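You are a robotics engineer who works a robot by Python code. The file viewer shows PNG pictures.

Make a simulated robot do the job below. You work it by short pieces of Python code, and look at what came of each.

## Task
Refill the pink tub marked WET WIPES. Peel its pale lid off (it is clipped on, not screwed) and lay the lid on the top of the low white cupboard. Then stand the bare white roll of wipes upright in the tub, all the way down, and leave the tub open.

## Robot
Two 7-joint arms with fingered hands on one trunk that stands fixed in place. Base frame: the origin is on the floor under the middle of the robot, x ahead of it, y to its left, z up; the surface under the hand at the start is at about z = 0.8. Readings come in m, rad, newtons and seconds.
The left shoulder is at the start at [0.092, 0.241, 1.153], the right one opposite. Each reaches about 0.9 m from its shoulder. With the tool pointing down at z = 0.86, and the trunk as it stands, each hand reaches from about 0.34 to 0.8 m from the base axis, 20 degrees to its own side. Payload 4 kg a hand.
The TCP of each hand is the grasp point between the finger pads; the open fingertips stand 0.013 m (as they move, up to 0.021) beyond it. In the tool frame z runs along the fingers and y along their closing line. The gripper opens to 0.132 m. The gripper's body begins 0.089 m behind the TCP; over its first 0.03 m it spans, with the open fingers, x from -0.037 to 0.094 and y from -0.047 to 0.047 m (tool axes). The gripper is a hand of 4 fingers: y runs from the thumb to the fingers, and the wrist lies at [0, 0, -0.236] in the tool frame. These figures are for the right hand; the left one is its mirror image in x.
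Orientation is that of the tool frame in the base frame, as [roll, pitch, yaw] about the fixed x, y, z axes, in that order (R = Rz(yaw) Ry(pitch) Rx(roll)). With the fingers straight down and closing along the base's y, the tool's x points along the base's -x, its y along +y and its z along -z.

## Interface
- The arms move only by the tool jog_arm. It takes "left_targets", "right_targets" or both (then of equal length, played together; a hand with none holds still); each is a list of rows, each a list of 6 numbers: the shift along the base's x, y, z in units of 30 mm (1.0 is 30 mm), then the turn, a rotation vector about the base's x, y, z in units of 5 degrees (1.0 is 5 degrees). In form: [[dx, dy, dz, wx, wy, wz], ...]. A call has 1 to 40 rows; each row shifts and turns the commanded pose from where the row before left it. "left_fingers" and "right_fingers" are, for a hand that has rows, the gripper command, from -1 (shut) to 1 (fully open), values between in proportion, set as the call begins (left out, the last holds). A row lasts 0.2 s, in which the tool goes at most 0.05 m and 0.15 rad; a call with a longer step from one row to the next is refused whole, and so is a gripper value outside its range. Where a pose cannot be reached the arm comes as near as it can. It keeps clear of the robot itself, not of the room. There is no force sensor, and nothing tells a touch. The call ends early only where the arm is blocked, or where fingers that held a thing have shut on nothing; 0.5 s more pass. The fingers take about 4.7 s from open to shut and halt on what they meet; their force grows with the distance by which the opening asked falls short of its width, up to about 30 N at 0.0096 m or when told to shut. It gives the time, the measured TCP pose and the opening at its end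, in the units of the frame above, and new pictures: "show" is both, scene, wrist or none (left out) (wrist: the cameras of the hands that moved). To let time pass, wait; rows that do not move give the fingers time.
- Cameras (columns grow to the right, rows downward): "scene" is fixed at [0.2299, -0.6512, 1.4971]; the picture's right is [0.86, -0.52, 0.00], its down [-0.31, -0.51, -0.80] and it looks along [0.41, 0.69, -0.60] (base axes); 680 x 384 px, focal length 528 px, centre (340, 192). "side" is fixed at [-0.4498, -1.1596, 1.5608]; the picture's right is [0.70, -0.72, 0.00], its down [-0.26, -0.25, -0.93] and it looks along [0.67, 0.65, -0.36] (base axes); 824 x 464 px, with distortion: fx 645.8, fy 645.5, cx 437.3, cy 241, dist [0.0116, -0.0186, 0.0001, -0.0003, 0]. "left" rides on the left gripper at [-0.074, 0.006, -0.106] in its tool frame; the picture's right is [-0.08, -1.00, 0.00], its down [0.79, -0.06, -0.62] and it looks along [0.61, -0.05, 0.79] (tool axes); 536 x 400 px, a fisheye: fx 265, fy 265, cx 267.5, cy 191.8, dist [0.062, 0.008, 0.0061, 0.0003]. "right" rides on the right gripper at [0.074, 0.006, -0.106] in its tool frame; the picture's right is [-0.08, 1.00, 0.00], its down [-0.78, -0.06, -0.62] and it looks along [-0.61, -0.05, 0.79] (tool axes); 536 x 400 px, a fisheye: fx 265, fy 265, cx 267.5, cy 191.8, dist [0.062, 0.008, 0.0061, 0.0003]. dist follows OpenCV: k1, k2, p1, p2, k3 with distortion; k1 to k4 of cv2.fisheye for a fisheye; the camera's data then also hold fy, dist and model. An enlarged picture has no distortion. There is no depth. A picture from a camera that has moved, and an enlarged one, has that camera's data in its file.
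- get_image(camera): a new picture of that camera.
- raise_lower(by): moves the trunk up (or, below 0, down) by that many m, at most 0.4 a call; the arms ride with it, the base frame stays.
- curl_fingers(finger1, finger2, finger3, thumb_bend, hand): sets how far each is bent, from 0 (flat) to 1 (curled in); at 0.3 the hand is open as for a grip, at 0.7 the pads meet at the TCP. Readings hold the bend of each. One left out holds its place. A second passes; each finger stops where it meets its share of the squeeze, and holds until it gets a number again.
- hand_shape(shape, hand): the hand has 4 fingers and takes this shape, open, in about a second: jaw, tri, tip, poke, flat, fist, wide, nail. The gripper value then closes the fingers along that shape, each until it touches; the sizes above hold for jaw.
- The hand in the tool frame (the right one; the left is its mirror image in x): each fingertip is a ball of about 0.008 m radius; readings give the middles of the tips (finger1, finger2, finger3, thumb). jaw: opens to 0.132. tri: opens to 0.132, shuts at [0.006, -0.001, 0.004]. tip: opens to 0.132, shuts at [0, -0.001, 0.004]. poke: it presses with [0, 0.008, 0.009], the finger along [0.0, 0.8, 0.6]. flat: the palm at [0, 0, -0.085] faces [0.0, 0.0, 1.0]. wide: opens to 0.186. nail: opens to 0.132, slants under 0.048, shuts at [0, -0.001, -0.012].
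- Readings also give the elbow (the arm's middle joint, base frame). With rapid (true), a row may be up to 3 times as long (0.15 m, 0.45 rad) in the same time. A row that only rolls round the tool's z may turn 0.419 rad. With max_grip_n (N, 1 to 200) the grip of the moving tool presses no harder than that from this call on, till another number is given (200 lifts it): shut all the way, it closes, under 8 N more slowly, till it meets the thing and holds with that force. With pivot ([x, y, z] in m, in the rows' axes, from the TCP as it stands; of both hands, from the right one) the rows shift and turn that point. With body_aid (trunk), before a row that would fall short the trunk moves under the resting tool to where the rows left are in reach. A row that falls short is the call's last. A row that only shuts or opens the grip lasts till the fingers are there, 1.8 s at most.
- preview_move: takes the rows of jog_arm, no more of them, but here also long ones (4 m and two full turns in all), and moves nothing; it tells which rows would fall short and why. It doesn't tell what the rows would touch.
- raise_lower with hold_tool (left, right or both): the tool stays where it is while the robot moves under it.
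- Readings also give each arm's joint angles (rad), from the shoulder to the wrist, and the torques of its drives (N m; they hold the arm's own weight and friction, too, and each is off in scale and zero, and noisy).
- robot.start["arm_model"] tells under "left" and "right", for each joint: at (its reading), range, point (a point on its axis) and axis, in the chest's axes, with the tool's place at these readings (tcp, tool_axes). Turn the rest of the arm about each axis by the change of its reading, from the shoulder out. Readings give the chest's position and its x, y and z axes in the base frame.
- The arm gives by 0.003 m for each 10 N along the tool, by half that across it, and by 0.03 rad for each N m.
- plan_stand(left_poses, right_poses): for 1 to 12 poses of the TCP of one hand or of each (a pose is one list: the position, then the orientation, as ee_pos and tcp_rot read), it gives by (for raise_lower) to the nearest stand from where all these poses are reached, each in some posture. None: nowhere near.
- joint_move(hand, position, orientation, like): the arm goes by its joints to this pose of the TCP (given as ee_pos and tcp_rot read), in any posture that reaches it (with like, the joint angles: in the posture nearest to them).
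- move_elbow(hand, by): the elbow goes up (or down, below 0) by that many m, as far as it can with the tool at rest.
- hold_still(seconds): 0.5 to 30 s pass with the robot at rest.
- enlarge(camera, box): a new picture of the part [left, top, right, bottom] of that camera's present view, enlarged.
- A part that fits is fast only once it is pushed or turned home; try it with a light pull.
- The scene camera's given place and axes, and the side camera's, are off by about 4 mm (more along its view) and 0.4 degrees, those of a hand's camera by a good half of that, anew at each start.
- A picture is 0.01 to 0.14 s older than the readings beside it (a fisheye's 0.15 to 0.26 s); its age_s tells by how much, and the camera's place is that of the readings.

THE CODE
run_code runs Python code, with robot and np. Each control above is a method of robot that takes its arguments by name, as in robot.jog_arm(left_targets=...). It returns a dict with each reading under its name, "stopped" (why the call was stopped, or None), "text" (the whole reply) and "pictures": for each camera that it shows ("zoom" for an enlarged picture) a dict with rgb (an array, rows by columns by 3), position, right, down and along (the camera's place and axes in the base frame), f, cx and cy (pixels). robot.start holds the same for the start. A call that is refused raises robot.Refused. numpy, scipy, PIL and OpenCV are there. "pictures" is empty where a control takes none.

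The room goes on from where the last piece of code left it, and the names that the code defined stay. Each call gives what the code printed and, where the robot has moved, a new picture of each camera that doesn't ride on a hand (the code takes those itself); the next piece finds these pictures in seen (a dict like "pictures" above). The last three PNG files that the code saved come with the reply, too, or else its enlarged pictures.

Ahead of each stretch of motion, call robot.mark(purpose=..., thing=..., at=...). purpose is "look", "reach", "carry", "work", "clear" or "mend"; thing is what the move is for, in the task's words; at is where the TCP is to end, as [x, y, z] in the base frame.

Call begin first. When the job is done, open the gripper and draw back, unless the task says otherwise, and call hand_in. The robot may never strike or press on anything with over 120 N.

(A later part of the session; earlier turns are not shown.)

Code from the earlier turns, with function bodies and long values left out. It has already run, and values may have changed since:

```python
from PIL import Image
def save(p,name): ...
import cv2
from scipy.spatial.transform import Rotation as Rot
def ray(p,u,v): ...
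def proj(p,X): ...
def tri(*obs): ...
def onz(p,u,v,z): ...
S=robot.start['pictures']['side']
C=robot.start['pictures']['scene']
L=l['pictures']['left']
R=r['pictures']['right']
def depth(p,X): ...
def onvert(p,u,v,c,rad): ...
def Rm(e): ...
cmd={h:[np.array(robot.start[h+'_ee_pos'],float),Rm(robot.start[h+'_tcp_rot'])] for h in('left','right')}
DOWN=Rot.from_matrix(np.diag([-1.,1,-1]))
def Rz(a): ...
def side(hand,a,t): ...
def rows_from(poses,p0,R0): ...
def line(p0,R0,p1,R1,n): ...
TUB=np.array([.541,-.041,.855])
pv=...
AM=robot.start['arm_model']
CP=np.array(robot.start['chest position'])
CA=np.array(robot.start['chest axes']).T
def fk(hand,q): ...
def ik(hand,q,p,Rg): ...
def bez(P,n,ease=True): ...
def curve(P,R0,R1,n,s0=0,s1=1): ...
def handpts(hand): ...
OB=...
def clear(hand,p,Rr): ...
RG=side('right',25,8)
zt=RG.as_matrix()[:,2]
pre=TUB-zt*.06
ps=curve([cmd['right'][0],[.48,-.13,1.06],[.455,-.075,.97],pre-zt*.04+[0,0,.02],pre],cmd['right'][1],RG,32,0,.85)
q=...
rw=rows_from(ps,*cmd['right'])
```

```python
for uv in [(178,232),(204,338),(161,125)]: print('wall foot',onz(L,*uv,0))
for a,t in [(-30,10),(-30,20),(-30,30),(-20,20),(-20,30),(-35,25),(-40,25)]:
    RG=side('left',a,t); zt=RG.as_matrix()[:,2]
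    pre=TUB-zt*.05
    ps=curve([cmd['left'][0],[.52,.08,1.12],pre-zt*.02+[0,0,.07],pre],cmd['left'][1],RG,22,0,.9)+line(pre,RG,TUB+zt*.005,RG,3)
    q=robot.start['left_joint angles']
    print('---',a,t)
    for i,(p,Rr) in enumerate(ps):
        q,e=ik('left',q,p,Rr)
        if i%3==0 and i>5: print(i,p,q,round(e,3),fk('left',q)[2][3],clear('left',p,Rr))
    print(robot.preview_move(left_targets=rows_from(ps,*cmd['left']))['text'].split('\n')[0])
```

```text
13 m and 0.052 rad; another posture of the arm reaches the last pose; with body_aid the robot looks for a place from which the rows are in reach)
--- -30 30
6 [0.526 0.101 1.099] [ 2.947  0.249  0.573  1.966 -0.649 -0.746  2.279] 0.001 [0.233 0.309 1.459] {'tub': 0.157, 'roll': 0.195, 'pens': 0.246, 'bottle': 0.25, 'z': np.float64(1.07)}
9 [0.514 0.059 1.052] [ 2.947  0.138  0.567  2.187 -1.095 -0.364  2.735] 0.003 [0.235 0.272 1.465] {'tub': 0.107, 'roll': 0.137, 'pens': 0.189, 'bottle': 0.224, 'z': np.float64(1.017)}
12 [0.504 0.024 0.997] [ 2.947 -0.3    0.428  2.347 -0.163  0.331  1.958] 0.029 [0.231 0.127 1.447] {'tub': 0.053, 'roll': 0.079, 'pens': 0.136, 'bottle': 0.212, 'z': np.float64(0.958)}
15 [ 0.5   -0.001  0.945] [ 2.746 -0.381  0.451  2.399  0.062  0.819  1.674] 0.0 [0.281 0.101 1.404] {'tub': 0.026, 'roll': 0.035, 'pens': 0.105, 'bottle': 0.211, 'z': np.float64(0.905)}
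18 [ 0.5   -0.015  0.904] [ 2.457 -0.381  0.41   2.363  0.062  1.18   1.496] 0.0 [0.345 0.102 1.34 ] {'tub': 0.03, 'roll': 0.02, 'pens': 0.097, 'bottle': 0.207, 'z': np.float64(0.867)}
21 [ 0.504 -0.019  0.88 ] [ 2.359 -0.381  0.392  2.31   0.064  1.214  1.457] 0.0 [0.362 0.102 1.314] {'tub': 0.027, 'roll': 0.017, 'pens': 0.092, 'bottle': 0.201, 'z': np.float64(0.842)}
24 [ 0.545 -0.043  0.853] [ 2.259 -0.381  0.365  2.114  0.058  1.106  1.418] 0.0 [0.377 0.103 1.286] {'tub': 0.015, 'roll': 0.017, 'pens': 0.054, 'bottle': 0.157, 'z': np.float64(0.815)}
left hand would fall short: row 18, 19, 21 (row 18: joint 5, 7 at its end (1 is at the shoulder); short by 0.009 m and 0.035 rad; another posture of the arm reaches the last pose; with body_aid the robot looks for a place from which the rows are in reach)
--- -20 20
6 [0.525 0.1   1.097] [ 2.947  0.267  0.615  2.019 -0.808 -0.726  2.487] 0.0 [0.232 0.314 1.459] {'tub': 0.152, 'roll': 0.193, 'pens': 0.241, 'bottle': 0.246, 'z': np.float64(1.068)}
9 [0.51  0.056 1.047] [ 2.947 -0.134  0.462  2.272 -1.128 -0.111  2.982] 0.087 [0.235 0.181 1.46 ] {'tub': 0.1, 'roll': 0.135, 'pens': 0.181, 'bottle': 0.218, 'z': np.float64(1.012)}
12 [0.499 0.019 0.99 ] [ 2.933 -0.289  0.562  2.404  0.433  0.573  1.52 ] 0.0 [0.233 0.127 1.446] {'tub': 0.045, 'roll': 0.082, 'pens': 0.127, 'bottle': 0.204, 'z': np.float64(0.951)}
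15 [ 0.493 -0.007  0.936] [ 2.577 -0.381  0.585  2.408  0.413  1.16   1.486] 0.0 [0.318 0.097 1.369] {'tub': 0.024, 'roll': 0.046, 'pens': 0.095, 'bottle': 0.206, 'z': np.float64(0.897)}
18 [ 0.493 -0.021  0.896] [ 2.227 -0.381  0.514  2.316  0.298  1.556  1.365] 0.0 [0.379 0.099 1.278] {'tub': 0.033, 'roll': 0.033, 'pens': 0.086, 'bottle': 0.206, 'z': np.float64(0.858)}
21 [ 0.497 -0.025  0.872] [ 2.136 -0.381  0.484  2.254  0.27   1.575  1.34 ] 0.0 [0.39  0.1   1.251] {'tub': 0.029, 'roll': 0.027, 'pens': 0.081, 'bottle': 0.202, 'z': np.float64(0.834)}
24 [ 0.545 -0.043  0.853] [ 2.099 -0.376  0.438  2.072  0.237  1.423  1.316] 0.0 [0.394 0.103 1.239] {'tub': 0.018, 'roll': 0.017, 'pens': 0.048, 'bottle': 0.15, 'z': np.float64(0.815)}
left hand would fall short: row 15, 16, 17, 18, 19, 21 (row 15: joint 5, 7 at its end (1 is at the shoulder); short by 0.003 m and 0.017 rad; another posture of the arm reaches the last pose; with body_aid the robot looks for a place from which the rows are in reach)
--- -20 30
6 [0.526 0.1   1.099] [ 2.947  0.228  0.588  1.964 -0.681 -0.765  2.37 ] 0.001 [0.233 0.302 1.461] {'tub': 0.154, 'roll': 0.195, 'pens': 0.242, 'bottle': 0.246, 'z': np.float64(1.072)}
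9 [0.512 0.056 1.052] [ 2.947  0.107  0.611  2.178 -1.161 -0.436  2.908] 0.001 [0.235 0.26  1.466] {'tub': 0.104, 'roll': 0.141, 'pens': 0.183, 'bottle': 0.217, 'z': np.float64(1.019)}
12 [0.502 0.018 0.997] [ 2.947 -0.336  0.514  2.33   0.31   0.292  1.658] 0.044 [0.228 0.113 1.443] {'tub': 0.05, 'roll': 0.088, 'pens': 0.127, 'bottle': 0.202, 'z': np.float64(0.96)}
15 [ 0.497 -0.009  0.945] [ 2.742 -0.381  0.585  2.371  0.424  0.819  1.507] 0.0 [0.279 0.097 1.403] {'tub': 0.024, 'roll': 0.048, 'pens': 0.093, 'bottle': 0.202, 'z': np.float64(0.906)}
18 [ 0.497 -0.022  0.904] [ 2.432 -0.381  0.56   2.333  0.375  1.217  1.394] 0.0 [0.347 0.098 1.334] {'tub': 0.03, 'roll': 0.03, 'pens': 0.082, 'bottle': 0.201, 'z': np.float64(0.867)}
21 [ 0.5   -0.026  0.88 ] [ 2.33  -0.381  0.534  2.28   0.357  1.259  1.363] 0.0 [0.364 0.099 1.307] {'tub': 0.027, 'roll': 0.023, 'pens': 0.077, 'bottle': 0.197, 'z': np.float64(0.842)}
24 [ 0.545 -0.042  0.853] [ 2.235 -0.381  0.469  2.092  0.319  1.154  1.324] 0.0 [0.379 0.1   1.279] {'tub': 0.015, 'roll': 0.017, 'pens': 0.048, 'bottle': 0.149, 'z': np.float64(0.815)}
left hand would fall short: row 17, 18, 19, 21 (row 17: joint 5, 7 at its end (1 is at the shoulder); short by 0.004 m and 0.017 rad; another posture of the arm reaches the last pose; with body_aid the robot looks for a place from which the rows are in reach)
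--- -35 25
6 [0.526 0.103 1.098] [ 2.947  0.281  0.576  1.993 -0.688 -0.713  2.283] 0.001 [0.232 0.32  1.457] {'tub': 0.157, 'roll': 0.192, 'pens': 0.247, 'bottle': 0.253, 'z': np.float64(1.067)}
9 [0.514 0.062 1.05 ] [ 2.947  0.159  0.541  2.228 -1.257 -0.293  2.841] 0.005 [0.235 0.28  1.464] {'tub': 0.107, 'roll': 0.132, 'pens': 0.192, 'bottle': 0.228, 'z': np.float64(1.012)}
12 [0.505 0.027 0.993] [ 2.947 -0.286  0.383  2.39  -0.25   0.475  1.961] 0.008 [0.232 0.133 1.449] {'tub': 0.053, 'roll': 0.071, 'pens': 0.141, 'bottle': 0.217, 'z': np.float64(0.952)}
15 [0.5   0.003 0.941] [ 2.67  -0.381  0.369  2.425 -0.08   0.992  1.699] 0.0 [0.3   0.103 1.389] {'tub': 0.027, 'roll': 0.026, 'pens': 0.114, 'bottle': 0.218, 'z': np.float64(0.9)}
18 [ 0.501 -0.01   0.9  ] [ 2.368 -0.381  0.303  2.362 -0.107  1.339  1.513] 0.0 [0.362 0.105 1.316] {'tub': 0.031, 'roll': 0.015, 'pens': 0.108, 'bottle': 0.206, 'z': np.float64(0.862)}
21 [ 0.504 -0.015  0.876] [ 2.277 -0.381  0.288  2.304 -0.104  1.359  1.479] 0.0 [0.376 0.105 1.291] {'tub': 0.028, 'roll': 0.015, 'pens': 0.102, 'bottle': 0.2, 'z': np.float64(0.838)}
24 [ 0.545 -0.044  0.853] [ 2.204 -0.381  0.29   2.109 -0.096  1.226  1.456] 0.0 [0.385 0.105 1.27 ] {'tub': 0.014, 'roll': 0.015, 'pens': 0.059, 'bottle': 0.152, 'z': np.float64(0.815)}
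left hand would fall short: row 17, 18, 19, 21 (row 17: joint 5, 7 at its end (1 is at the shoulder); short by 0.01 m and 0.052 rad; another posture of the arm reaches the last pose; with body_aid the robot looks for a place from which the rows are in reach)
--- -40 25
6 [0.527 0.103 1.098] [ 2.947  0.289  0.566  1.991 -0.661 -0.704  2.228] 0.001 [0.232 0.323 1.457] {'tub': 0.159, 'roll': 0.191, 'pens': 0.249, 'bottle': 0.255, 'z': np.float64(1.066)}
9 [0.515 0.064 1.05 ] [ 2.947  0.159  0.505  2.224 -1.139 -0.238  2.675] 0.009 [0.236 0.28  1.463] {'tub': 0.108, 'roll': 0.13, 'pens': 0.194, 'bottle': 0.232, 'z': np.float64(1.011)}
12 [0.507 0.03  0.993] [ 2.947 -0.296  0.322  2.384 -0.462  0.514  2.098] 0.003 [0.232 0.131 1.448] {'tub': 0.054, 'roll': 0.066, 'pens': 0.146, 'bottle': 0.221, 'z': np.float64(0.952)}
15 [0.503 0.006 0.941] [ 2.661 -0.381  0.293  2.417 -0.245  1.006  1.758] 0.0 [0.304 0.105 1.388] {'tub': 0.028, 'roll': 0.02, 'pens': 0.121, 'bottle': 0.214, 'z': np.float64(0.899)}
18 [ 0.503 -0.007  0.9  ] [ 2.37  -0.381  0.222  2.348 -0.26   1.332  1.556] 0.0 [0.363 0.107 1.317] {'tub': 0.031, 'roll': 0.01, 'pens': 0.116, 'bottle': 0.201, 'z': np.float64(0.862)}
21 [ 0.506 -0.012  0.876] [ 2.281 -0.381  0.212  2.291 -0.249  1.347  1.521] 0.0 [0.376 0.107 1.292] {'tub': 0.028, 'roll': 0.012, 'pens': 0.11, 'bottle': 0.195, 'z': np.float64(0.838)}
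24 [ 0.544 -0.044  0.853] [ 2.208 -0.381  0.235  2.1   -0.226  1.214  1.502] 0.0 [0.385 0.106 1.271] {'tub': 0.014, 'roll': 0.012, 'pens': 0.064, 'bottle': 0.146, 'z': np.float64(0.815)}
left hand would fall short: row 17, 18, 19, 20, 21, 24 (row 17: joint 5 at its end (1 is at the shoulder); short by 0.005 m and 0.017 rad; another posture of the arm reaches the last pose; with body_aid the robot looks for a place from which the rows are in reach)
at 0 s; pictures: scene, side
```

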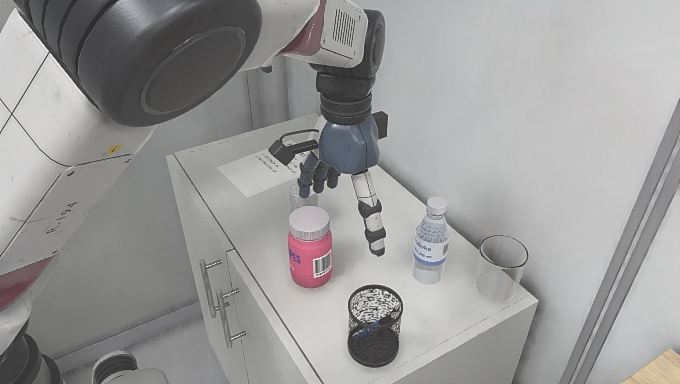

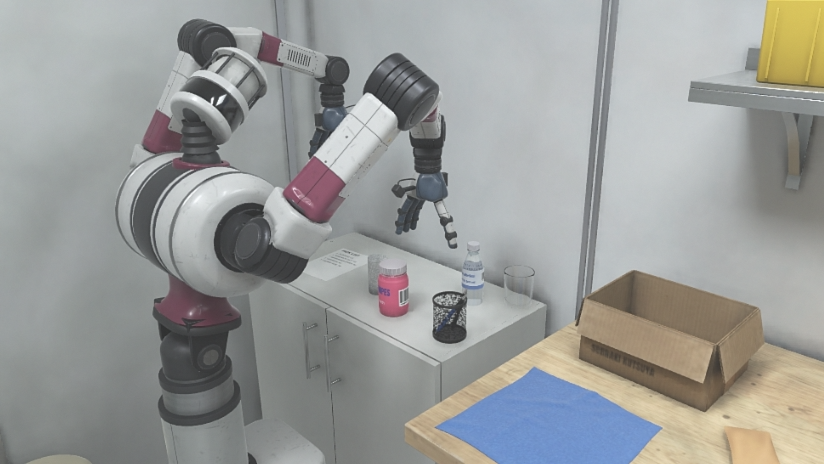

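```python
for uv in [(178,232),(204,338),(161,125)]: print('wall foot',onz(L,*uv,0))
RG=side('left',-25,10); zt=RG.as_matrix()[:,2]
pre=TUB-zt*.06+[0,0,.01]
rng=np.random.default_rng(0); rg=np.array(AM['left']['range']); sols=[]
for k in range(150):
    q,e=ik('left',rng.uniform(rg[:,0],rg[:,1]),pre,RG)
    if e<1e-3 and q[5]>0 and q[6]>-1: sols.append(q)
sols.sort(key=lambda q:-fk('left',q)[2][3][2])
q0=np.array(robot.start['left_joint angles'])
for i,q in enumerate(sols[::max(1,len(sols)//12)]):
    ps=[(lambda f:(f[0],Rot.from_matrix(f[1])))(fk('left',q0+(q-q0)*s)) for s in np.arange(1,25)/24]
    cl=[clear('left',*x) for x in ps]
    print(q,fk('left',q)[2][3],'mid',ps[11][0],{k:float(min(c[k] for c in cl)) for k in ('tub','roll','z')})
    print('   ',robot.preview_move(left_targets=rows_from(ps,*cmd['left']))['text'].split('\n')[0][:130])
```

```text
wall foot [-0.766  0.716  0.   ]
wall foot [-2.783  0.734  0.   ]
wall foot [0.05  0.705 0.   ]
[ 2.002 -0.381  0.357  2.251  0.065  1.831  1.347] [0.402 0.103 1.208] mid [0.642 0.072 0.888] {'tub': 0.0, 'roll': 0.0, 'z': 0.811}
    every row is in reach
[ 2.002 -0.381  0.357  2.251  0.065  1.831  1.347] [0.402 0.103 1.208] mid [0.642 0.072 0.888] {'tub': 0.0, 'roll': 0.0, 'z': 0.811}
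    every row is in reach
[ 2.002 -0.381  0.357  2.251  0.065  1.831  1.347] [0.402 0.103 1.208] mid [0.642 0.072 0.888] {'tub': 0.0, 'roll': 0.0, 'z': 0.811}
    every row is in reach
[ 2.002 -0.381  0.357  2.251  0.065  1.831  1.347] [0.402 0.103 1.208] mid [0.642 0.072 0.888] {'tub': 0.0, 'roll': 0.0, 'z': 0.811}
    every row is in reach
[ 2.002 -0.381  0.357  2.251  0.065  1.831  1.347] [0.402 0.103 1.208] mid [0.642 0.072 0.888] {'tub': 0.0, 'roll': 0.0, 'z': 0.811}
    every row is in reach
[ 2.002 -0.381  0.357  2.251  0.065  1.831  1.347] [0.402 0.103 1.208] mid [0.642 0.072 0.888] {'tub': 0.0, 'roll': 0.0, 'z': 0.811}
    every row is in reach
[ 1.963 -0.29   0.4    2.251 -0.005  1.835  1.238] [0.414 0.131 1.199] mid [0.639 0.068 0.883] {'tub': 0.0, 'roll': 0.0, 'z': 0.808}
    every row is in reach
[ 1.937 -0.233  0.428  2.251 -0.048  1.833  1.17 ] [0.42  0.149 1.192] mid [0.636 0.065 0.88 ] {'tub': 0.0, 'roll': 0.0, 'z': 0.806}
    every row is in reach
[ 1.898 -0.153  0.471  2.25  -0.111  1.825  1.071] [0.428 0.175 1.181] mid [0.632 0.061 0.874] {'tub': 0.0, 'roll': 0.0, 'z': 0.804}
    every row is in reach
[ 1.883 -0.125  0.487  2.25  -0.133  1.821  1.037] [0.43  0.184 1.177] mid [0.63  0.06  0.872] {'tub': 0.0, 'roll': 0.0, 'z': 0.802}
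    every row is in reach
[ 1.777  0.051  0.6    2.25  -0.27   1.777  0.816] [0.435 0.241 1.142] mid [0.615 0.047 0.858] {'tub': 0.0, 'roll': 0.0, 'z': 0.794}
    every row is in reach
[ 1.743  0.099  0.636  2.25  -0.307  1.759  0.754] [0.434 0.257 1.131] mid [0.609 0.042 0.853] {'tub': 0.0, 'roll': 0.0, 'z': 0.791}
    every row is in reach
[ 1.725  0.123  0.655  2.25  -0.325  1.749  0.723] [0.433 0.264 1.125] mid [0.606 0.04  0.851] {'tub': 0.0, 'roll': 0.0, 'z': 0.79}
    every row is in reach
[ 1.633  0.229  0.75   2.25  -0.405  1.696  0.583] [0.426 0.298 1.097] mid [0.59  0.027 0.84 ] {'tub': 0.0, 'roll': 0.0, 'z': 0.782}
    every row is in reach
[ 1.443  0.39   0.947  2.25  -0.524  1.579  0.35 ] [0.398 0.348 1.042] mid [ 0.555 -0.003  0.822] {'tub': 0.0, 'roll': 0.0, 'z': 0.767}
    every row is in reach
[ 1.439  0.392  0.95   2.25  -0.525  1.577  0.347] [0.398 0.349 1.041] mid [ 0.554 -0.004  0.822] {'tub': 0.0, 'roll': 0.0, 'z': 0.767}
    every row is in reach
[ 0.944  0.566  1.455  2.25  -0.67   1.289 -0.072] [0.303 0.399 0.933] mid [ 0.452 -0.091  0.805] {'tub': 0.0, 'roll': 0.0, 'z': 0.745}
    every row is in reach
[ 0.926  0.567  1.474  2.25  -0.673  1.278 -0.086] [0.299 0.4   0.93 ] mid [ 0.448 -0.094  0.806] {'tub': 0.0, 'roll': 0.0, 'z': 0.745}
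    every row is in reach
[ 0.542  0.535  1.864  2.25  -0.695  1.055 -0.381] [0.213 0.39  0.868] mid [ 0.359 -0.163  0.826] {'tub': 0.0, 'roll': 0.0, 'z': 0.746}
    every row is in reach
[ 0.287  0.432  2.125  2.25  -0.658  0.888 -0.631] [0.146 0.361 0.835] mid [ 0.289 -0.207  0.859] {'tub': 0.0, 'roll': 0.0, 'z': 0.751}
    every row is in reach
[ 0.21   0.384  2.204  2.25  -0.631  0.833 -0.727] [0.123 0.347 0.827] mid [ 0.265 -0.22   0.873] {'tub': 0.0, 'roll': 0.0, 'z': 0.753}
    every row is in reach
[ 0.193  0.372  2.222  2.25  -0.624  0.82  -0.751] [0.118 0.343 0.825] mid [ 0.26  -0.223  0.877] {'tub': 0.0, 'roll': 0.0, 'z': 0.754}
    every row is in reach
at 0 s; pictures: scene, side
```

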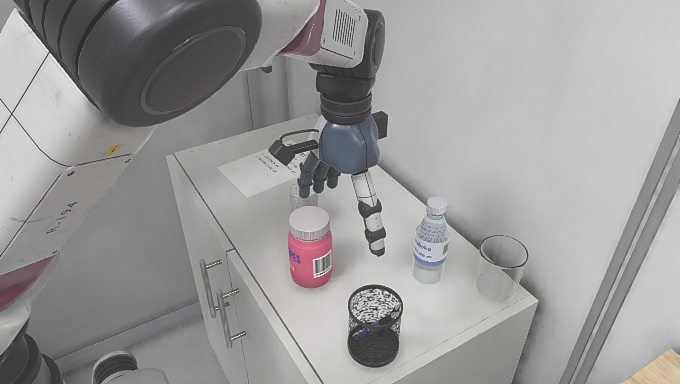

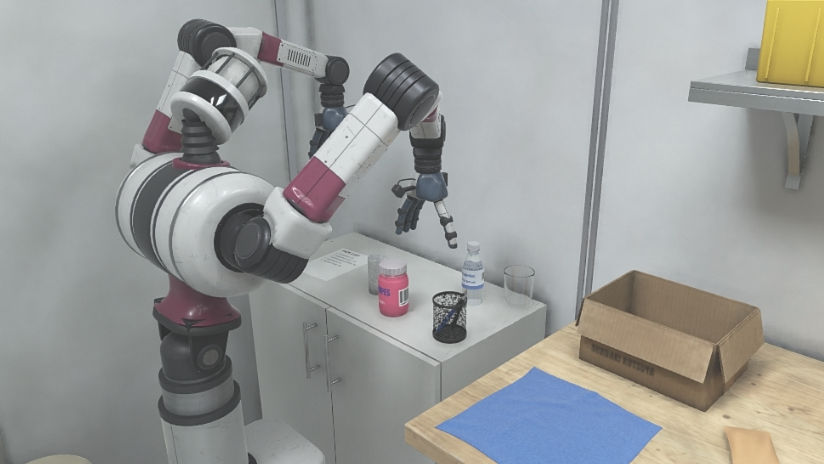

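```python
res=[]
for c1 in ([.56,.16,1.08],[.58,.15,1.08],[.60,.13,1.06],[.56,.13,1.06],[.60,.16,1.06]):
  for c2 in ([.52,.06,1.02],[.56,.05,1.02],[.50,.03,1.0]):
    ps=curve([cmd['left'][0],c1,c2,pre-zt*.035+[0,-.005,.045],pre],cmd['left'][1],RG,22,0,.9)
    full=ps+line(pre,RG,TUB+zt*.005,RG,3)
    q=q0.copy();Q=[];em=0
    for p,Rr in full:
        q,e=ik('left',q,p,Rr);Q.append(q);em=max(em,e)
    Q=np.array(Q);cl=[clear('left',*x) for x in ps]
    tx=robot.preview_move(left_targets=rows_from(full,*cmd['left']))['text'].split('\n')[0][:70]
    print(c1,c2,round(em,3),'dq',np.abs(np.diff(Q,axis=0)).max().round(2),'j4',Q[:,3].max().round(2),{k:float(min(c[k] for c in cl)) for k in ('tub','roll','z')},tx)
```

```text
[0.56, 0.16, 1.08] [0.52, 0.06, 1.02] 0.079 dq 0.71 j4 2.49 {'tub': 0.029, 'roll': 0.032, 'z': 0.838} left hand would fall short: row 14, 15, 16, 17, 18, 19, 21 (row 14: jo
[0.56, 0.16, 1.08] [0.56, 0.05, 1.02] 0.063 dq 0.48 j4 2.48 {'tub': 0.02, 'roll': 0.032, 'z': 0.838} left hand would fall short: row 14, 15, 16, 17, 18, 19, 21 (row 14: jo
[0.56, 0.16, 1.08] [0.5, 0.03, 1.0] 0.076 dq 0.72 j4 2.49 {'tub': 0.032, 'roll': 0.032, 'z': 0.838} left hand would fall short: row 14, 15, 16, 17, 18, 19, 21 (row 14: jo
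[0.58, 0.15, 1.08] [0.52, 0.06, 1.02] 0.072 dq 0.5 j4 2.49 {'tub': 0.028, 'roll': 0.032, 'z': 0.838} left hand would fall short: row 14, 15, 16, 17, 18, 19, 21 (row 14: jo
[0.58, 0.15, 1.08] [0.56, 0.05, 1.02] 0.048 dq 0.32 j4 2.47 {'tub': 0.019, 'roll': 0.032, 'z': 0.838} left hand would fall short: row 14, 15, 16, 17, 18, 19, 21 (row 14: jo
[0.58, 0.15, 1.08] [0.5, 0.03, 1.0] 0.07 dq 0.55 j4 2.49 {'tub': 0.031, 'roll': 0.032, 'z': 0.838} left hand would fall short: row 14, 15, 16, 17, 18, 19, 21 (row 14: jo
[0.6, 0.13, 1.06] [0.52, 0.06, 1.02] 0.042 dq 0.23 j4 2.49 {'tub': 0.026, 'roll': 0.032, 'z': 0.838} left hand would fall short: row 14, 15, 16, 17, 18, 19, 21 (row 14: jo
[0.6, 0.13, 1.06] [0.56, 0.05, 1.02] 0.022 dq 0.23 j4 2.46 {'tub': 0.016, 'roll': 0.032, 'z': 0.838} left hand would fall short: row 14, 15, 16, 17, 18, 19, 21 (row 14: jo
[0.6, 0.13, 1.06] [0.5, 0.03, 1.0] 0.043 dq 0.25 j4 2.49 {'tub': 0.028, 'roll': 0.032, 'z': 0.838} left hand would fall short: row 14, 15, 16, 17, 18, 19, 21 (row 14: jo
[0.56, 0.13, 1.06] [0.52, 0.06, 1.02] 0.07 dq 0.55 j4 2.49 {'tub': 0.029, 'roll': 0.032, 'z': 0.838} left hand would fall short: row 14, 15, 16, 17, 18, 19, 21 (row 14: jo
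[0.56, 0.13, 1.06] [0.56, 0.05, 1.02] 0.05 dq 0.36 j4 2.47 {'tub': 0.019, 'roll': 0.032, 'z': 0.838} left hand would fall short: row 14, 15, 16, 17, 18, 19, 21 (row 14: jo
[0.56, 0.13, 1.06] [0.5, 0.03, 1.0] 0.067 dq 0.61 j4 2.49 {'tub': 0.032, 'roll': 0.032, 'z': 0.838} left hand would fall short: row 14, 15, 16, 17, 18, 19, 21 (row 14: jo
[0.6, 0.16, 1.06] [0.52, 0.06, 1.02] 0.04 dq 0.23 j4 2.49 {'tub': 0.026, 'roll': 0.032, 'z': 0.838} left hand would fall short: row 14, 15, 16, 17, 18, 19, 21 (row 14: jo
[0.6, 0.16, 1.06] [0.56, 0.05, 1.02] 0.022 dq 0.23 j4 2.47 {'tub': 0.016, 'roll': 0.032, 'z': 0.838} left hand would fall short: row 14, 15, 16, 17, 18, 19, 21 (row 14: jo
[0.6, 0.16, 1.06] [0.5, 0.03, 1.0] 0.041 dq 0.23 j4 2.49 {'tub': 0.028, 'roll': 0.032, 'z': 0.838} left hand would fall short: row 14, 15, 16, 17, 18, 19, 21 (row 14: jo
at 0 s; pictures: scene, side
```

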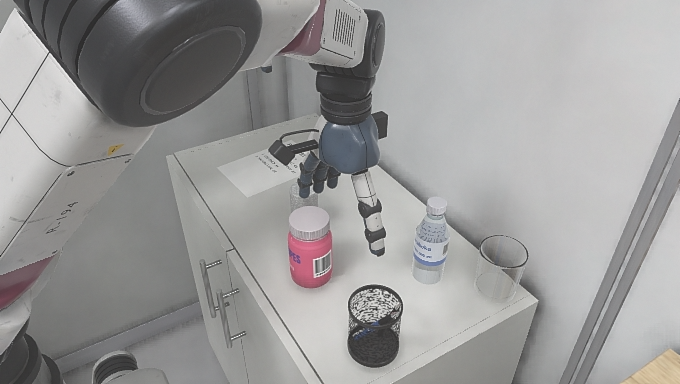

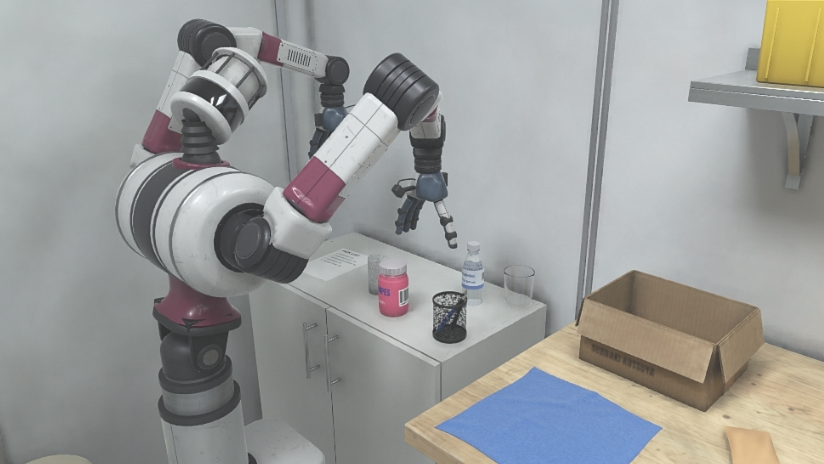

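```python
qf,e=ik('left',[1.777,0.051,0.6,2.25,-0.27,1.777,0.816],pre,RG)
cands=[]
for j1 in (2.6,2.75,2.9):
  for j4 in (1.9,2.1,2.3):
    for j6 in (-.3,.1):
      Q=[x for x,s in bez([q0,[j1,-.2,.15,j4,0.05,j6,1.5],[j1-.3,-.15,.45,2.5,-.1,1.2,1.2],qf],22)]
      ps=[(lambda f:(f[0],Rot.from_matrix(f[1])))(fk('left',q)) for q in Q]
      cl=[clear('left',*x) for x in ps]
      m={k:float(min(c[k] for c in cl)) for k in ('tub','roll','z')}
      if m['tub']<.005 or m['roll']<.005: continue
      P=np.array([p for p,_ in ps]); ln=np.linalg.norm(np.diff(P,axis=0),axis=1).sum()
      tx=robot.preview_move(left_targets=rows_from(ps+line(pre,RG,TUB+zt*.005,RG,3),*cmd['left']))['text'].split('\n')[0][:50]
      cands.append(ps); print(len(cands)-1,j1,j4,j6,P[7],P[11],P[15],round(ln,2),m,tx)
```

```text
0 2.6 2.3 -0.3 [0.484 0.135 0.866] [0.454 0.045 0.815] [ 0.456 -0.029  0.85 ] 0.52 {'tub': 0.005, 'roll': 0.032, 'z': 0.781} every row is in reach
1 2.6 2.3 0.1 [0.524 0.126 0.876] [0.479 0.039 0.832] [ 0.464 -0.028  0.858] 0.49 {'tub': 0.007, 'roll': 0.01, 'z': 0.798} every row is in reach
at 0 s; pictures: scene, side
```

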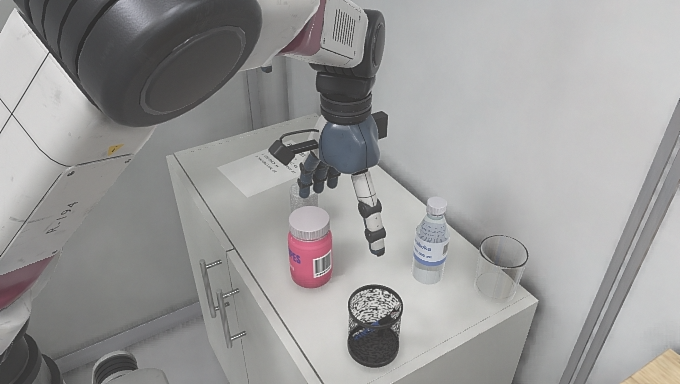

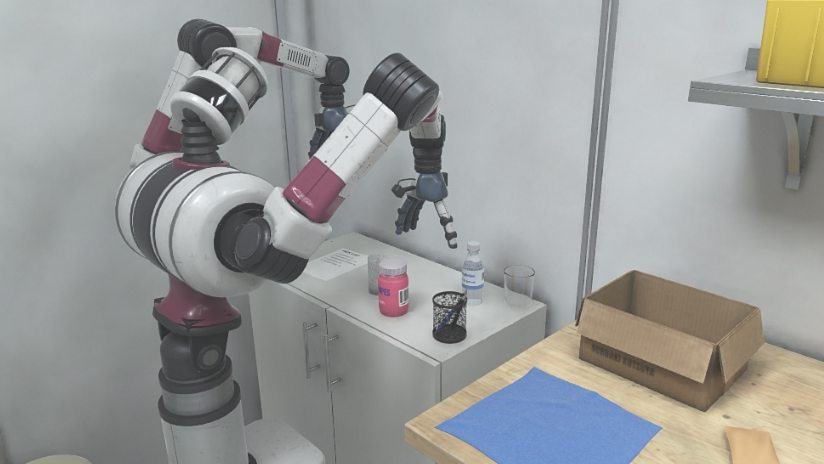

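```python
def sm(x): x=np.clip(x,0,1); return .5*x+.5*x*x*(3-2*x)
def mk(c1,c2,c3,p0,y0,n=24):
    return [(p,side('left',-25*sm((s-y0)/(1-y0)),90-80*np.clip(s,0,1)**p0)) for p,s in bez([cmd['left'][0],c1,c2,c3,pre],n)]
cands=[]
for c1 in ([.53,.18,1.0],[.56,.16,1.0],[.5,.17,1.0]):
  for c2 in ([.46,.12,.92],[.48,.07,.95]):
    for p0 in (1.0,1.5,2.0):
      for y0 in (0,.4):
        c3=[.44,0.0,.885]
        ps=mk(c1,c2,c3,p0,y0)
        cl=[clear('left',*x) for x in ps]
        m={k:float(min(c[k] for c in cl)) for k in ('tub','roll','z')}
        if m['tub']<.02 or m['roll']<.02: continue
        rw=rows_from(ps+line(pre,RG,TUB+zt*.005,RG,3),*cmd['left'])
        tx=robot.preview_move(left_targets=rw)['text'].split('\n')[0][:50]
        cands.append(ps); print(len(cands)-1,c1,c2,p0,y0,m,round(np.linalg.norm(np.array(rw)[:,3:],axis=1).max()*5,1),tx)
```

```text
0 [0.53, 0.18, 1.0] [0.46, 0.12, 0.92] 1.0 0 {'tub': 0.036, 'roll': 0.032, 'z': 0.838} 4.5 left hand would fall short: row 13, 14, 15, 16, 19
1 [0.53, 0.18, 1.0] [0.46, 0.12, 0.92] 1.0 0.4 {'tub': 0.029, 'roll': 0.032, 'z': 0.838} 4.8 left hand would fall short: row 14, 15, 16, 17, 18
2 [0.53, 0.18, 1.0] [0.46, 0.12, 0.92] 1.5 0 {'tub': 0.036, 'roll': 0.032, 'z': 0.838} 5.1 left hand would fall short: row 17, 18, 19, 20, 21
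3 [0.53, 0.18, 1.0] [0.46, 0.12, 0.92] 1.5 0.4 {'tub': 0.03, 'roll': 0.032, 'z': 0.838} 5.5 left hand would fall short: row 17, 18, 19, 20, 21
4 [0.53, 0.18, 1.0] [0.46, 0.12, 0.92] 2.0 0 {'tub': 0.036, 'roll': 0.032, 'z': 0.838} 5.8 every row is in reach
5 [0.53, 0.18, 1.0] [0.46, 0.12, 0.92] 2.0 0.4 {'tub': 0.03, 'roll': 0.032, 'z': 0.838} 6.1 left hand would fall short: row 13, 14, 15, 16, 17
6 [0.53, 0.18, 1.0] [0.48, 0.07, 0.95] 1.0 0 {'tub': 0.028, 'roll': 0.032, 'z': 0.838} 4.5 left hand would fall short: row 16, 17, 18, 19, 20
7 [0.53, 0.18, 1.0] [0.48, 0.07, 0.95] 1.5 0 {'tub': 0.028, 'roll': 0.032, 'z': 0.838} 5.1 left hand would fall short: row 17, 18, 19, 20, 21
8 [0.53, 0.18, 1.0] [0.48, 0.07, 0.95] 2.0 0 {'tub': 0.028, 'roll': 0.032, 'z': 0.838} 5.8 left hand would fall short: row 19, 20, 21, 22, 23
9 [0.56, 0.16, 1.0] [0.46, 0.12, 0.92] 1.0 0 {'tub': 0.034, 'roll': 0.032, 'z': 0.838} 4.5 left hand would fall short: row 14, 15, 17, 18, 19
10 [0.56, 0.16, 1.0] [0.46, 0.12, 0.92] 1.0 0.4 {'tub': 0.022, 'roll': 0.032, 'z': 0.838} 4.8 left hand would fall short: row 15, 16, 17, 18, 19
11 [0.56, 0.16, 1.0] [0.46, 0.12, 0.92] 1.5 0 {'tub': 0.034, 'roll': 0.032, 'z': 0.838} 5.1 every row is in reach
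12 [0.56, 0.16, 1.0] [0.46, 0.12, 0.92] 1.5 0.4 {'tub': 0.022, 'roll': 0.032, 'z': 0.838} 5.5 left hand would fall short: row 17, 18, 19, 20, 21
13 [0.56, 0.16, 1.0] [0.46, 0.12, 0.92] 2.0 0 {'tub': 0.035, 'roll': 0.032, 'z': 0.838} 5.8 every row is in reach
14 [0.56, 0.16, 1.0] [0.46, 0.12, 0.92] 2.0 0.4 {'tub': 0.023, 'roll': 0.032, 'z': 0.838} 6.1 left hand would fall short: row 13, 14, 15, 16, 17
15 [0.56, 0.16, 1.0] [0.48, 0.07, 0.95] 1.0 0 {'tub': 0.021, 'roll': 0.032, 'z': 0.838} 4.5 left hand would fall short: row 16, 17, 18, 19, 20
16 [0.56, 0.16, 1.0] [0.48, 0.07, 0.95] 1.5 0 {'tub': 0.021, 'roll': 0.032, 'z': 0.838} 5.1 every row is in reach
17 [0.56, 0.16, 1.0] [0.48, 0.07, 0.95] 2.0 0 {'tub': 0.021, 'roll': 0.032, 'z': 0.838} 5.8 left hand would fall short: row 19, 20, 21, 22, 23
18 [0.5, 0.17, 1.0] [0.46, 0.12, 0.92] 1.0 0 {'tub': 0.036, 'roll': 0.032, 'z': 0.838} 4.5 left hand would fall short: row 12, 13, 14, 15, 16
19 [0.5, 0.17, 1.0] [0.46, 0.12, 0.92] 1.0 0.4 {'tub': 0.033, 'roll': 0.032, 'z': 0.838} 4.8 left hand would fall short: row 13, 14, 16, 17, 18
20 [0.5, 0.17, 1.0] [0.46, 0.12, 0.92] 1.5 0 {'tub': 0.036, 'roll': 0.032, 'z': 0.838} 5.1 left hand would fall short: row 17, 18, 19, 20, 21
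21 [0.5, 0.17, 1.0] [0.46, 0.12, 0.92] 1.5 0.4 {'tub': 0.034, 'roll': 0.032, 'z': 0.838} 5.5 left hand would fall short: row 11, 12, 13, 14, 15
22 [0.5, 0.17, 1.0] [0.46, 0.12, 0.92] 2.0 0 {'tub': 0.036, 'roll': 0.032, 'z': 0.838} 5.8 every row is in reach
23 [0.5, 0.17, 1.0] [0.46, 0.12, 0.92] 2.0 0.4 {'tub': 0.034, 'roll': 0.032, 'z': 0.838} 6.1 left hand would fall short: row 13, 14, 15, 16, 17
24 [0.5, 0.17, 1.0] [0.48, 0.07, 0.95] 1.0 0 {'tub': 0.033, 'roll': 0.032, 'z': 0.838} 4.5 left hand would fall short: row 14, 16, 17, 18, 19
25 [0.5, 0.17, 1.0] [0.48, 0.07, 0.95] 1.0 0.4 {'tub': 0.02, 'roll': 0.032, 'z': 0.838} 4.8 left hand would fall short: row 10, 16, 17, 18, 19
26 [0.5, 0.17, 1.0] [0.48, 0.07, 0.95] 1.5 0 {'tub': 0.033, 'roll': 0.032, 'z': 0.838} 5.1 left hand would fall short: row 17, 18, 19, 20, 21
27 [0.5, 0.17, 1.0] [0.48, 0.07, 0.95] 1.5 0.4 {'tub': 0.02, 'roll': 0.032, 'z': 0.838} 5.5 left hand would fall short: row 12, 13, 14, 15, 16
28 [0.5, 0.17, 1.0] [0.48, 0.07, 0.95] 2.0 0 {'tub': 0.033, 'roll': 0.032, 'z': 0.838} 5.8 left hand would fall short: row 19, 20, 21, 22, 23
29 [0.5, 0.17, 1.0] [0.48, 0.07, 0.95] 2.0 0.4 {'tub': 0.02, 'roll': 0.032, 'z': 0.838} 6.1 left hand would fall short: row 13, 14, 15, 16, 17
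at 0 s; pictures: scene, side
```

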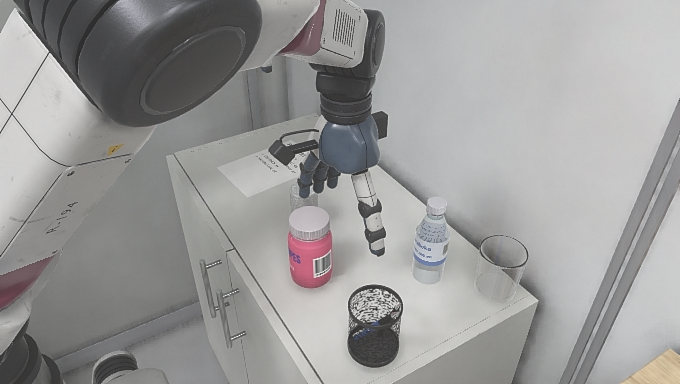

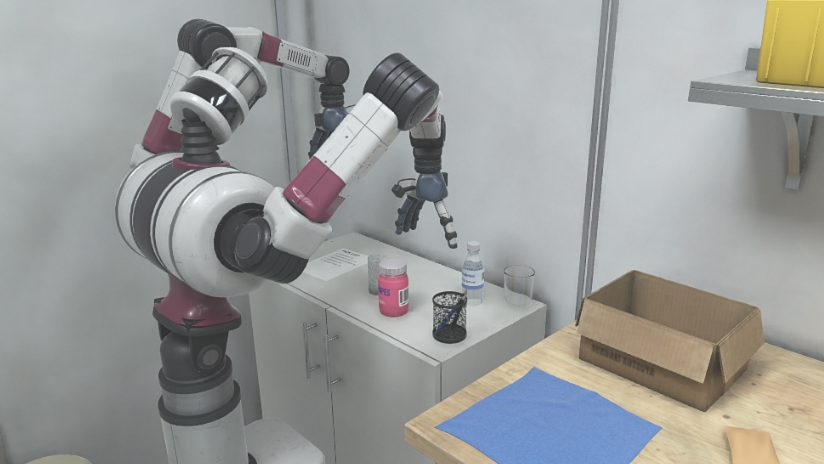

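```python
def go(left=None,right=None,**kw):
    global last
    a={}
    if left: a['left_targets']=rows_from(left,*cmd['left'])
    if right: a['right_targets']=rows_from(right,*cmd['right'])
    last=o=robot.jog_arm(**a,**kw)
    for h,ps in (('left',left),('right',right)):
        if ps:
            cmd[h]=[np.array(ps[-1][0]),ps[-1][1]]
            print(h,'cmd',cmd[h][0],'err',np.array(o[h+'_ee_pos'])-cmd[h][0],np.degrees((Rm(o[h+'_tcp_rot'])*cmd[h][1].inv()).as_rotvec()))
    print('STOPPED:',o['stopped']); print(o['text']); return o
def prev(left=None,right=None):
    a={}
    if left: a['left_targets']=rows_from(left,*cmd['left'])
    if right: a['right_targets']=rows_from(right,*cmd['right'])
    tx=robot.preview_move(**a)['text'].split('\n')[0]; print(tx); return tx.startswith('every row')
ps=mk([.56,.16,1.0],[.46,.12,.92],[.44,0,.885],1.8,0)
if prev(left=ps):
    robot.mark(purpose='reach',thing='pink tub marked WET WIPES',at=[float(x) for x in pre])
    o=go(left=ps,show='wrist'); L=o['pictures']['left']; save(L,'l.png')
```

```text
every row is in reach
left cmd [ 0.487 -0.016  0.875] err [-0.001 -0.    -0.001] [ 0.111 -0.036  0.238]
STOPPED: None
t: 5.5
left_ee_pos: [0.4862, -0.0162, 0.874]
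left_tcp_rot: [3.13, 1.396, 2.698]
left_width: 0.1318
left_shape: jaw
left_bend: [0.3, 0.3, 0.3, 0.3]
left_fingertips: [[-0.0234, 0.0745, 0.0048], [0.0001, 0.0736, 0.0046], [0.0234, 0.0737, 0.0046], [0.0001, -0.0761, 0.004]]
left_joint angles: [1.892, -0.157, 0.478, 2.253, -0.106, 1.838, 1.063]
left_joint torques: [14.99, 1.0, 2.18, 0.0, -0.47, 0.67, 0.05]
left_elbow: [0.4282, 0.1753, 1.1777]
right_ee_pos: [0.5229, -0.185, 1.0526]
right_tcp_rot: [-3.141, 0.0, -3.141]
right_width: 0.1321
right_shape: jaw
right_bend: [0.3, 0.3, 0.3, 0.3]
right_fingertips: [[0.0234, 0.0743, 0.0057], [0.0, 0.0738, 0.005], [-0.0231, 0.0748, 0.0052], [-0.0001, -0.0753, 0.0038]]
right_joint angles: [2.738, 0.405, 0.574, 1.813, 2.449, 1.105, 2.276]
right_joint torques: [13.29, -3.48, 3.32, -4.35, -0.06, -0.06, -0.07]
right_elbow: [0.2872, -0.3588, 1.4081]
left joints allow a turn about the tool's z of: [0.175, -4.363]
trunk travel left (down, up): [-0.167, 0.184]
chest position: [0.0707, -0.0004, 1.1568]
chest axes: [[0.9865, 0.0, -0.1636], [0.0, 1.0, -0.0001], [0.1636, 0.0001, 0.9865]]
at 6 s; pictures: scene, side, l.png
```

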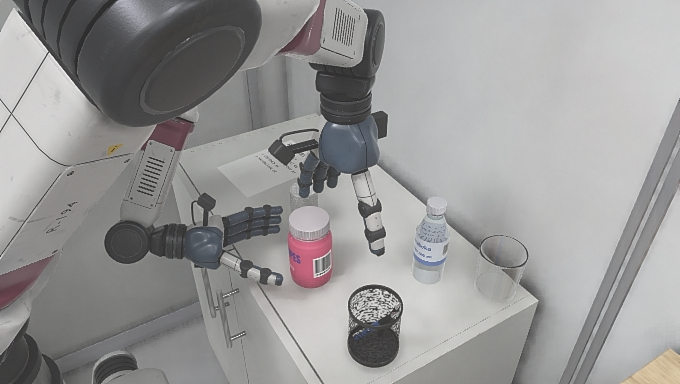

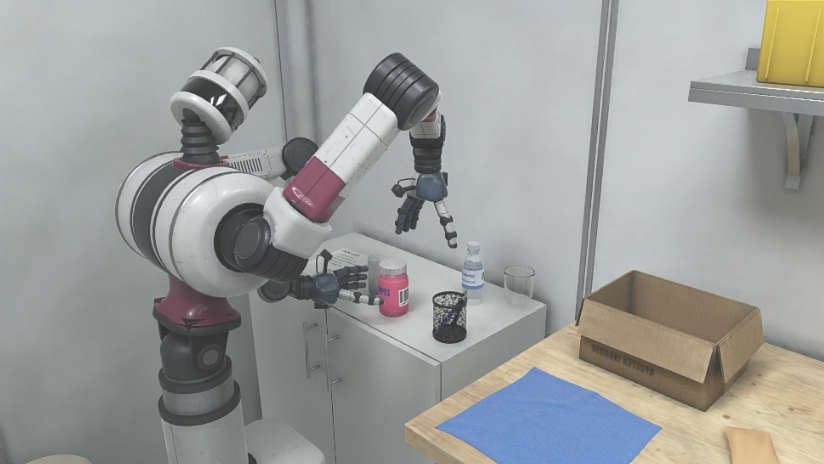

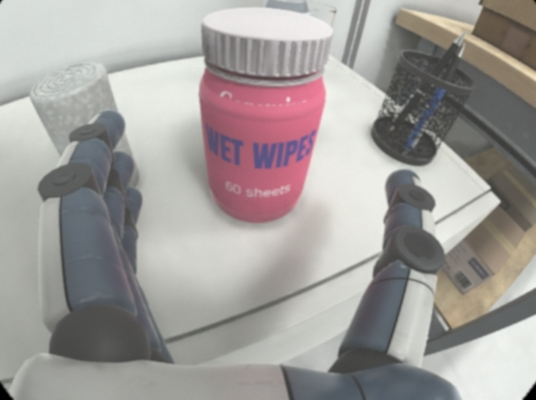

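```python
def circ(c,rad,Rr=None,n=60):
    a=np.linspace(0,2*np.pi,n,endpoint=False); P=np.stack([np.cos(a)*rad,np.sin(a)*rad,0*a],1)
    if Rr is not None: P=Rr.apply(P)
    return P+np.array(c)
def overlay(p,sets,name,sc=2):
    im=cv2.resize(np.asarray(p['rgb']).astype(np.uint8),None,fx=sc,fy=sc,interpolation=cv2.INTER_CUBIC)
    for P in sets:
        for u,v in proj(p,P): cv2.circle(im,(int(round((u+.5)*sc-.5)),int(round((v+.5)*sc-.5))),1,(0,255,0),-1)
    Image.fromarray(im).save(name)
def tubm(x,y): return [circ([x,y,.934],.0345),circ([x,y,.917],.0345),circ([x,y,.895],.0385),circ([x,y,.803],.035)]
overlay(L,tubm(.541,-.041)+[circ([.5945,.0775,.901],.027)],'o.png')
z=robot.enlarge(camera='left',box=[180,0,350,130])['pictures']['zoom']; save(z,'z.png')
```

```text
at 6 s; pictures: o.png, z.png
```

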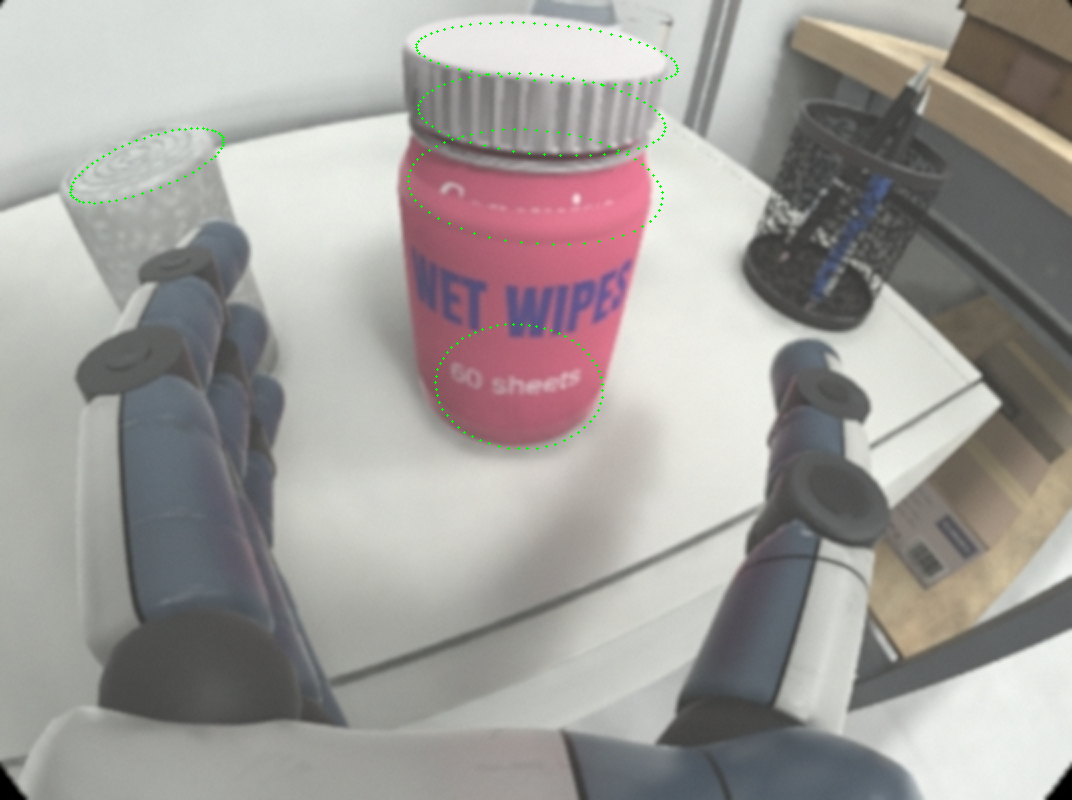

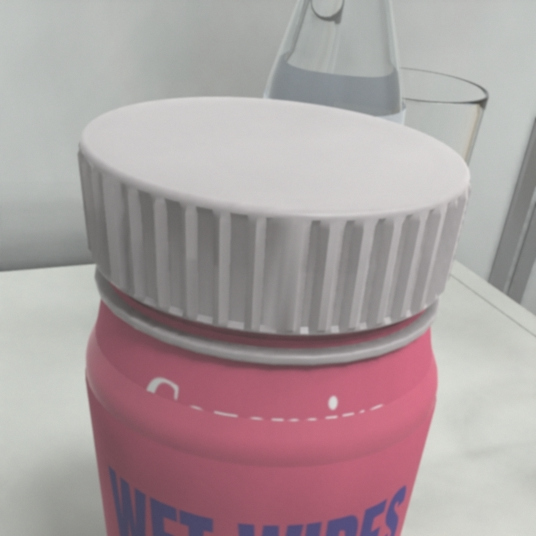

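```python
TC=np.array([.5417,-.0397])
gl=np.r_[TC,.853]+zt*.002
RR=Rz(-25)*DOWN
n=9
lp=curve([cmd['left'][0],gl],RG,RG,n)
rp=curve([cmd['right'][0],[.54,-.06,1.05],[TC[0],TC[1],1.0]],cmd['right'][1],RR,n)
if prev(left=lp,right=rp):
    robot.mark(purpose='reach',thing='pink tub marked WET WIPES',at=[float(x) for x in gl])
    o=go(left=lp,right=rp,left_fingers=0.5,right_fingers=0.5)
    if not o['stopped']:
        o=go(left=[tuple(cmd['left'])]*2,left_fingers=-1)
        L=robot.get_image(camera='left')['pictures']['left']; R=robot.get_image(camera='right')['pictures']['right']
        overlay(L,tubm(*TC),'l.png'); overlay(R,tubm(*TC),'r.png')
```

```text
every row is in reach
left cmd [ 0.543 -0.041  0.853] err [-0.002 -0.001  0.   ] [0.001 0.016 0.238]
right cmd [ 0.542 -0.04   1.   ] err [ 0.    -0.002 -0.   ] [-0.031  0.014 -0.13 ]
STOPPED: None
t: 7.8
left_ee_pos: [0.5414, -0.0416, 0.853]
left_tcp_rot: [-3.141, 1.396, 2.71]
left_width: 0.0971
left_shape: jaw
left_bend: [0.4, 0.4, 0.4, 0.41]
left_fingertips: [[-0.0229, 0.0574, 0.0047], [-0.0001, 0.0573, 0.0048], [0.0231, 0.0569, 0.0052], [0.0002, -0.0585, 0.0043]]
left_joint angles: [1.873, -0.159, 0.482, 2.039, -0.106, 1.639, 1.077]
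left_joint torques: [15.71, 1.58, 2.68, -0.72, -0.58, 0.6, 0.0]
left_elbow: [0.4261, 0.174, 1.1723]
right_ee_pos: [0.5419, -0.0413, 0.9997]
right_tcp_rot: [-3.141, 0.0, 2.703]
right_width: 0.0967
right_shape: jaw
right_bend: [0.4, 0.4, 0.4, 0.41]
right_fingertips: [[0.0229, 0.058, 0.0046], [-0.0004, 0.0581, 0.0046], [-0.0232, 0.0577, 0.0054], [-0.0002, -0.0596, 0.004]]
right_joint angles: [2.56, 0.038, 0.665, 1.616, 2.587, 0.99, 2.841]
right_joint torques: [16.22, 2.22, 2.53, -4.72, -0.11, -0.02, -0.06]
right_elbow: [0.345, -0.2355, 1.391]
left joints allow a turn about the tool's z of: [0.175, -4.363]
right joints allow a turn about the tool's z of: [0.349, -6.283]
trunk travel left (down, up): [-0.167, 0.184]
chest position: [0.0707, -0.0004, 1.1569]
chest axes: [[0.9866, 0.0, -0.1634], [0.0, 1.0, 0.0], [0.1634, 0.0, 0.9866]]
left cmd [ 0.543 -0.041  0.853] err [-0.002 -0.001 -0.   ] [0.021 0.007 0.361]
STOPPED: None
t: 10.0
left_ee_pos: [0.5416, -0.0415, 0.8526]
left_tcp_rot: [3.14, 1.396, 2.71]
left_width: 0.0661
left_shape: jaw
left_bend: [0.52, 0.51, 0.51, 0.5]
left_fingertips: [[-0.0231, 0.0385, 0.0049], [-0.0003, 0.0392, 0.0048], [0.023, 0.0399, 0.0044], [0.0008, -0.0454, 0.0028]]
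left_joint angles: [1.873, -0.159, 0.48, 2.039, -0.106, 1.639, 1.077]
left_joint torques: [16.15, 0.58, 3.01, -0.53, -0.58, 0.84, 0.05]
left_elbow: [0.4261, 0.174, 1.1723]
right_ee_pos: [0.5421, -0.0417, 0.9997]
right_tcp_rot: [-3.141, 0.0, 2.703]
right_width: 0.0967
right_shape: jaw
right_bend: [0.4, 0.4, 0.4, 0.41]
right_fingertips: [[0.0229, 0.058, 0.0046], [-0.0004, 0.0581, 0.0046], [-0.0232, 0.0577, 0.0054], [0.0001, -0.0598, 0.005]]
right_joint angles: [2.562, 0.038, 0.665, 1.618, 2.585, 0.988, 2.841]
right_joint torques: [16.08, 1.95, 2.39, -4.34, -0.08, 0.02, 0.05]
right_elbow: [0.345, -0.2355, 1.391]
left joints allow a turn about the tool's z of: [0.175, -4.363]
trunk travel left (down, up): [-0.167, 0.184]
chest position: [0.0709, -0.0005, 1.1568]
chest axes: [[0.9865, 0.0, -0.1636], [0.0, 1.0, 0.0], [0.1636, 0.0, 0.9865]]
at 10 s; pictures: scene, side, l.png, r.png
```

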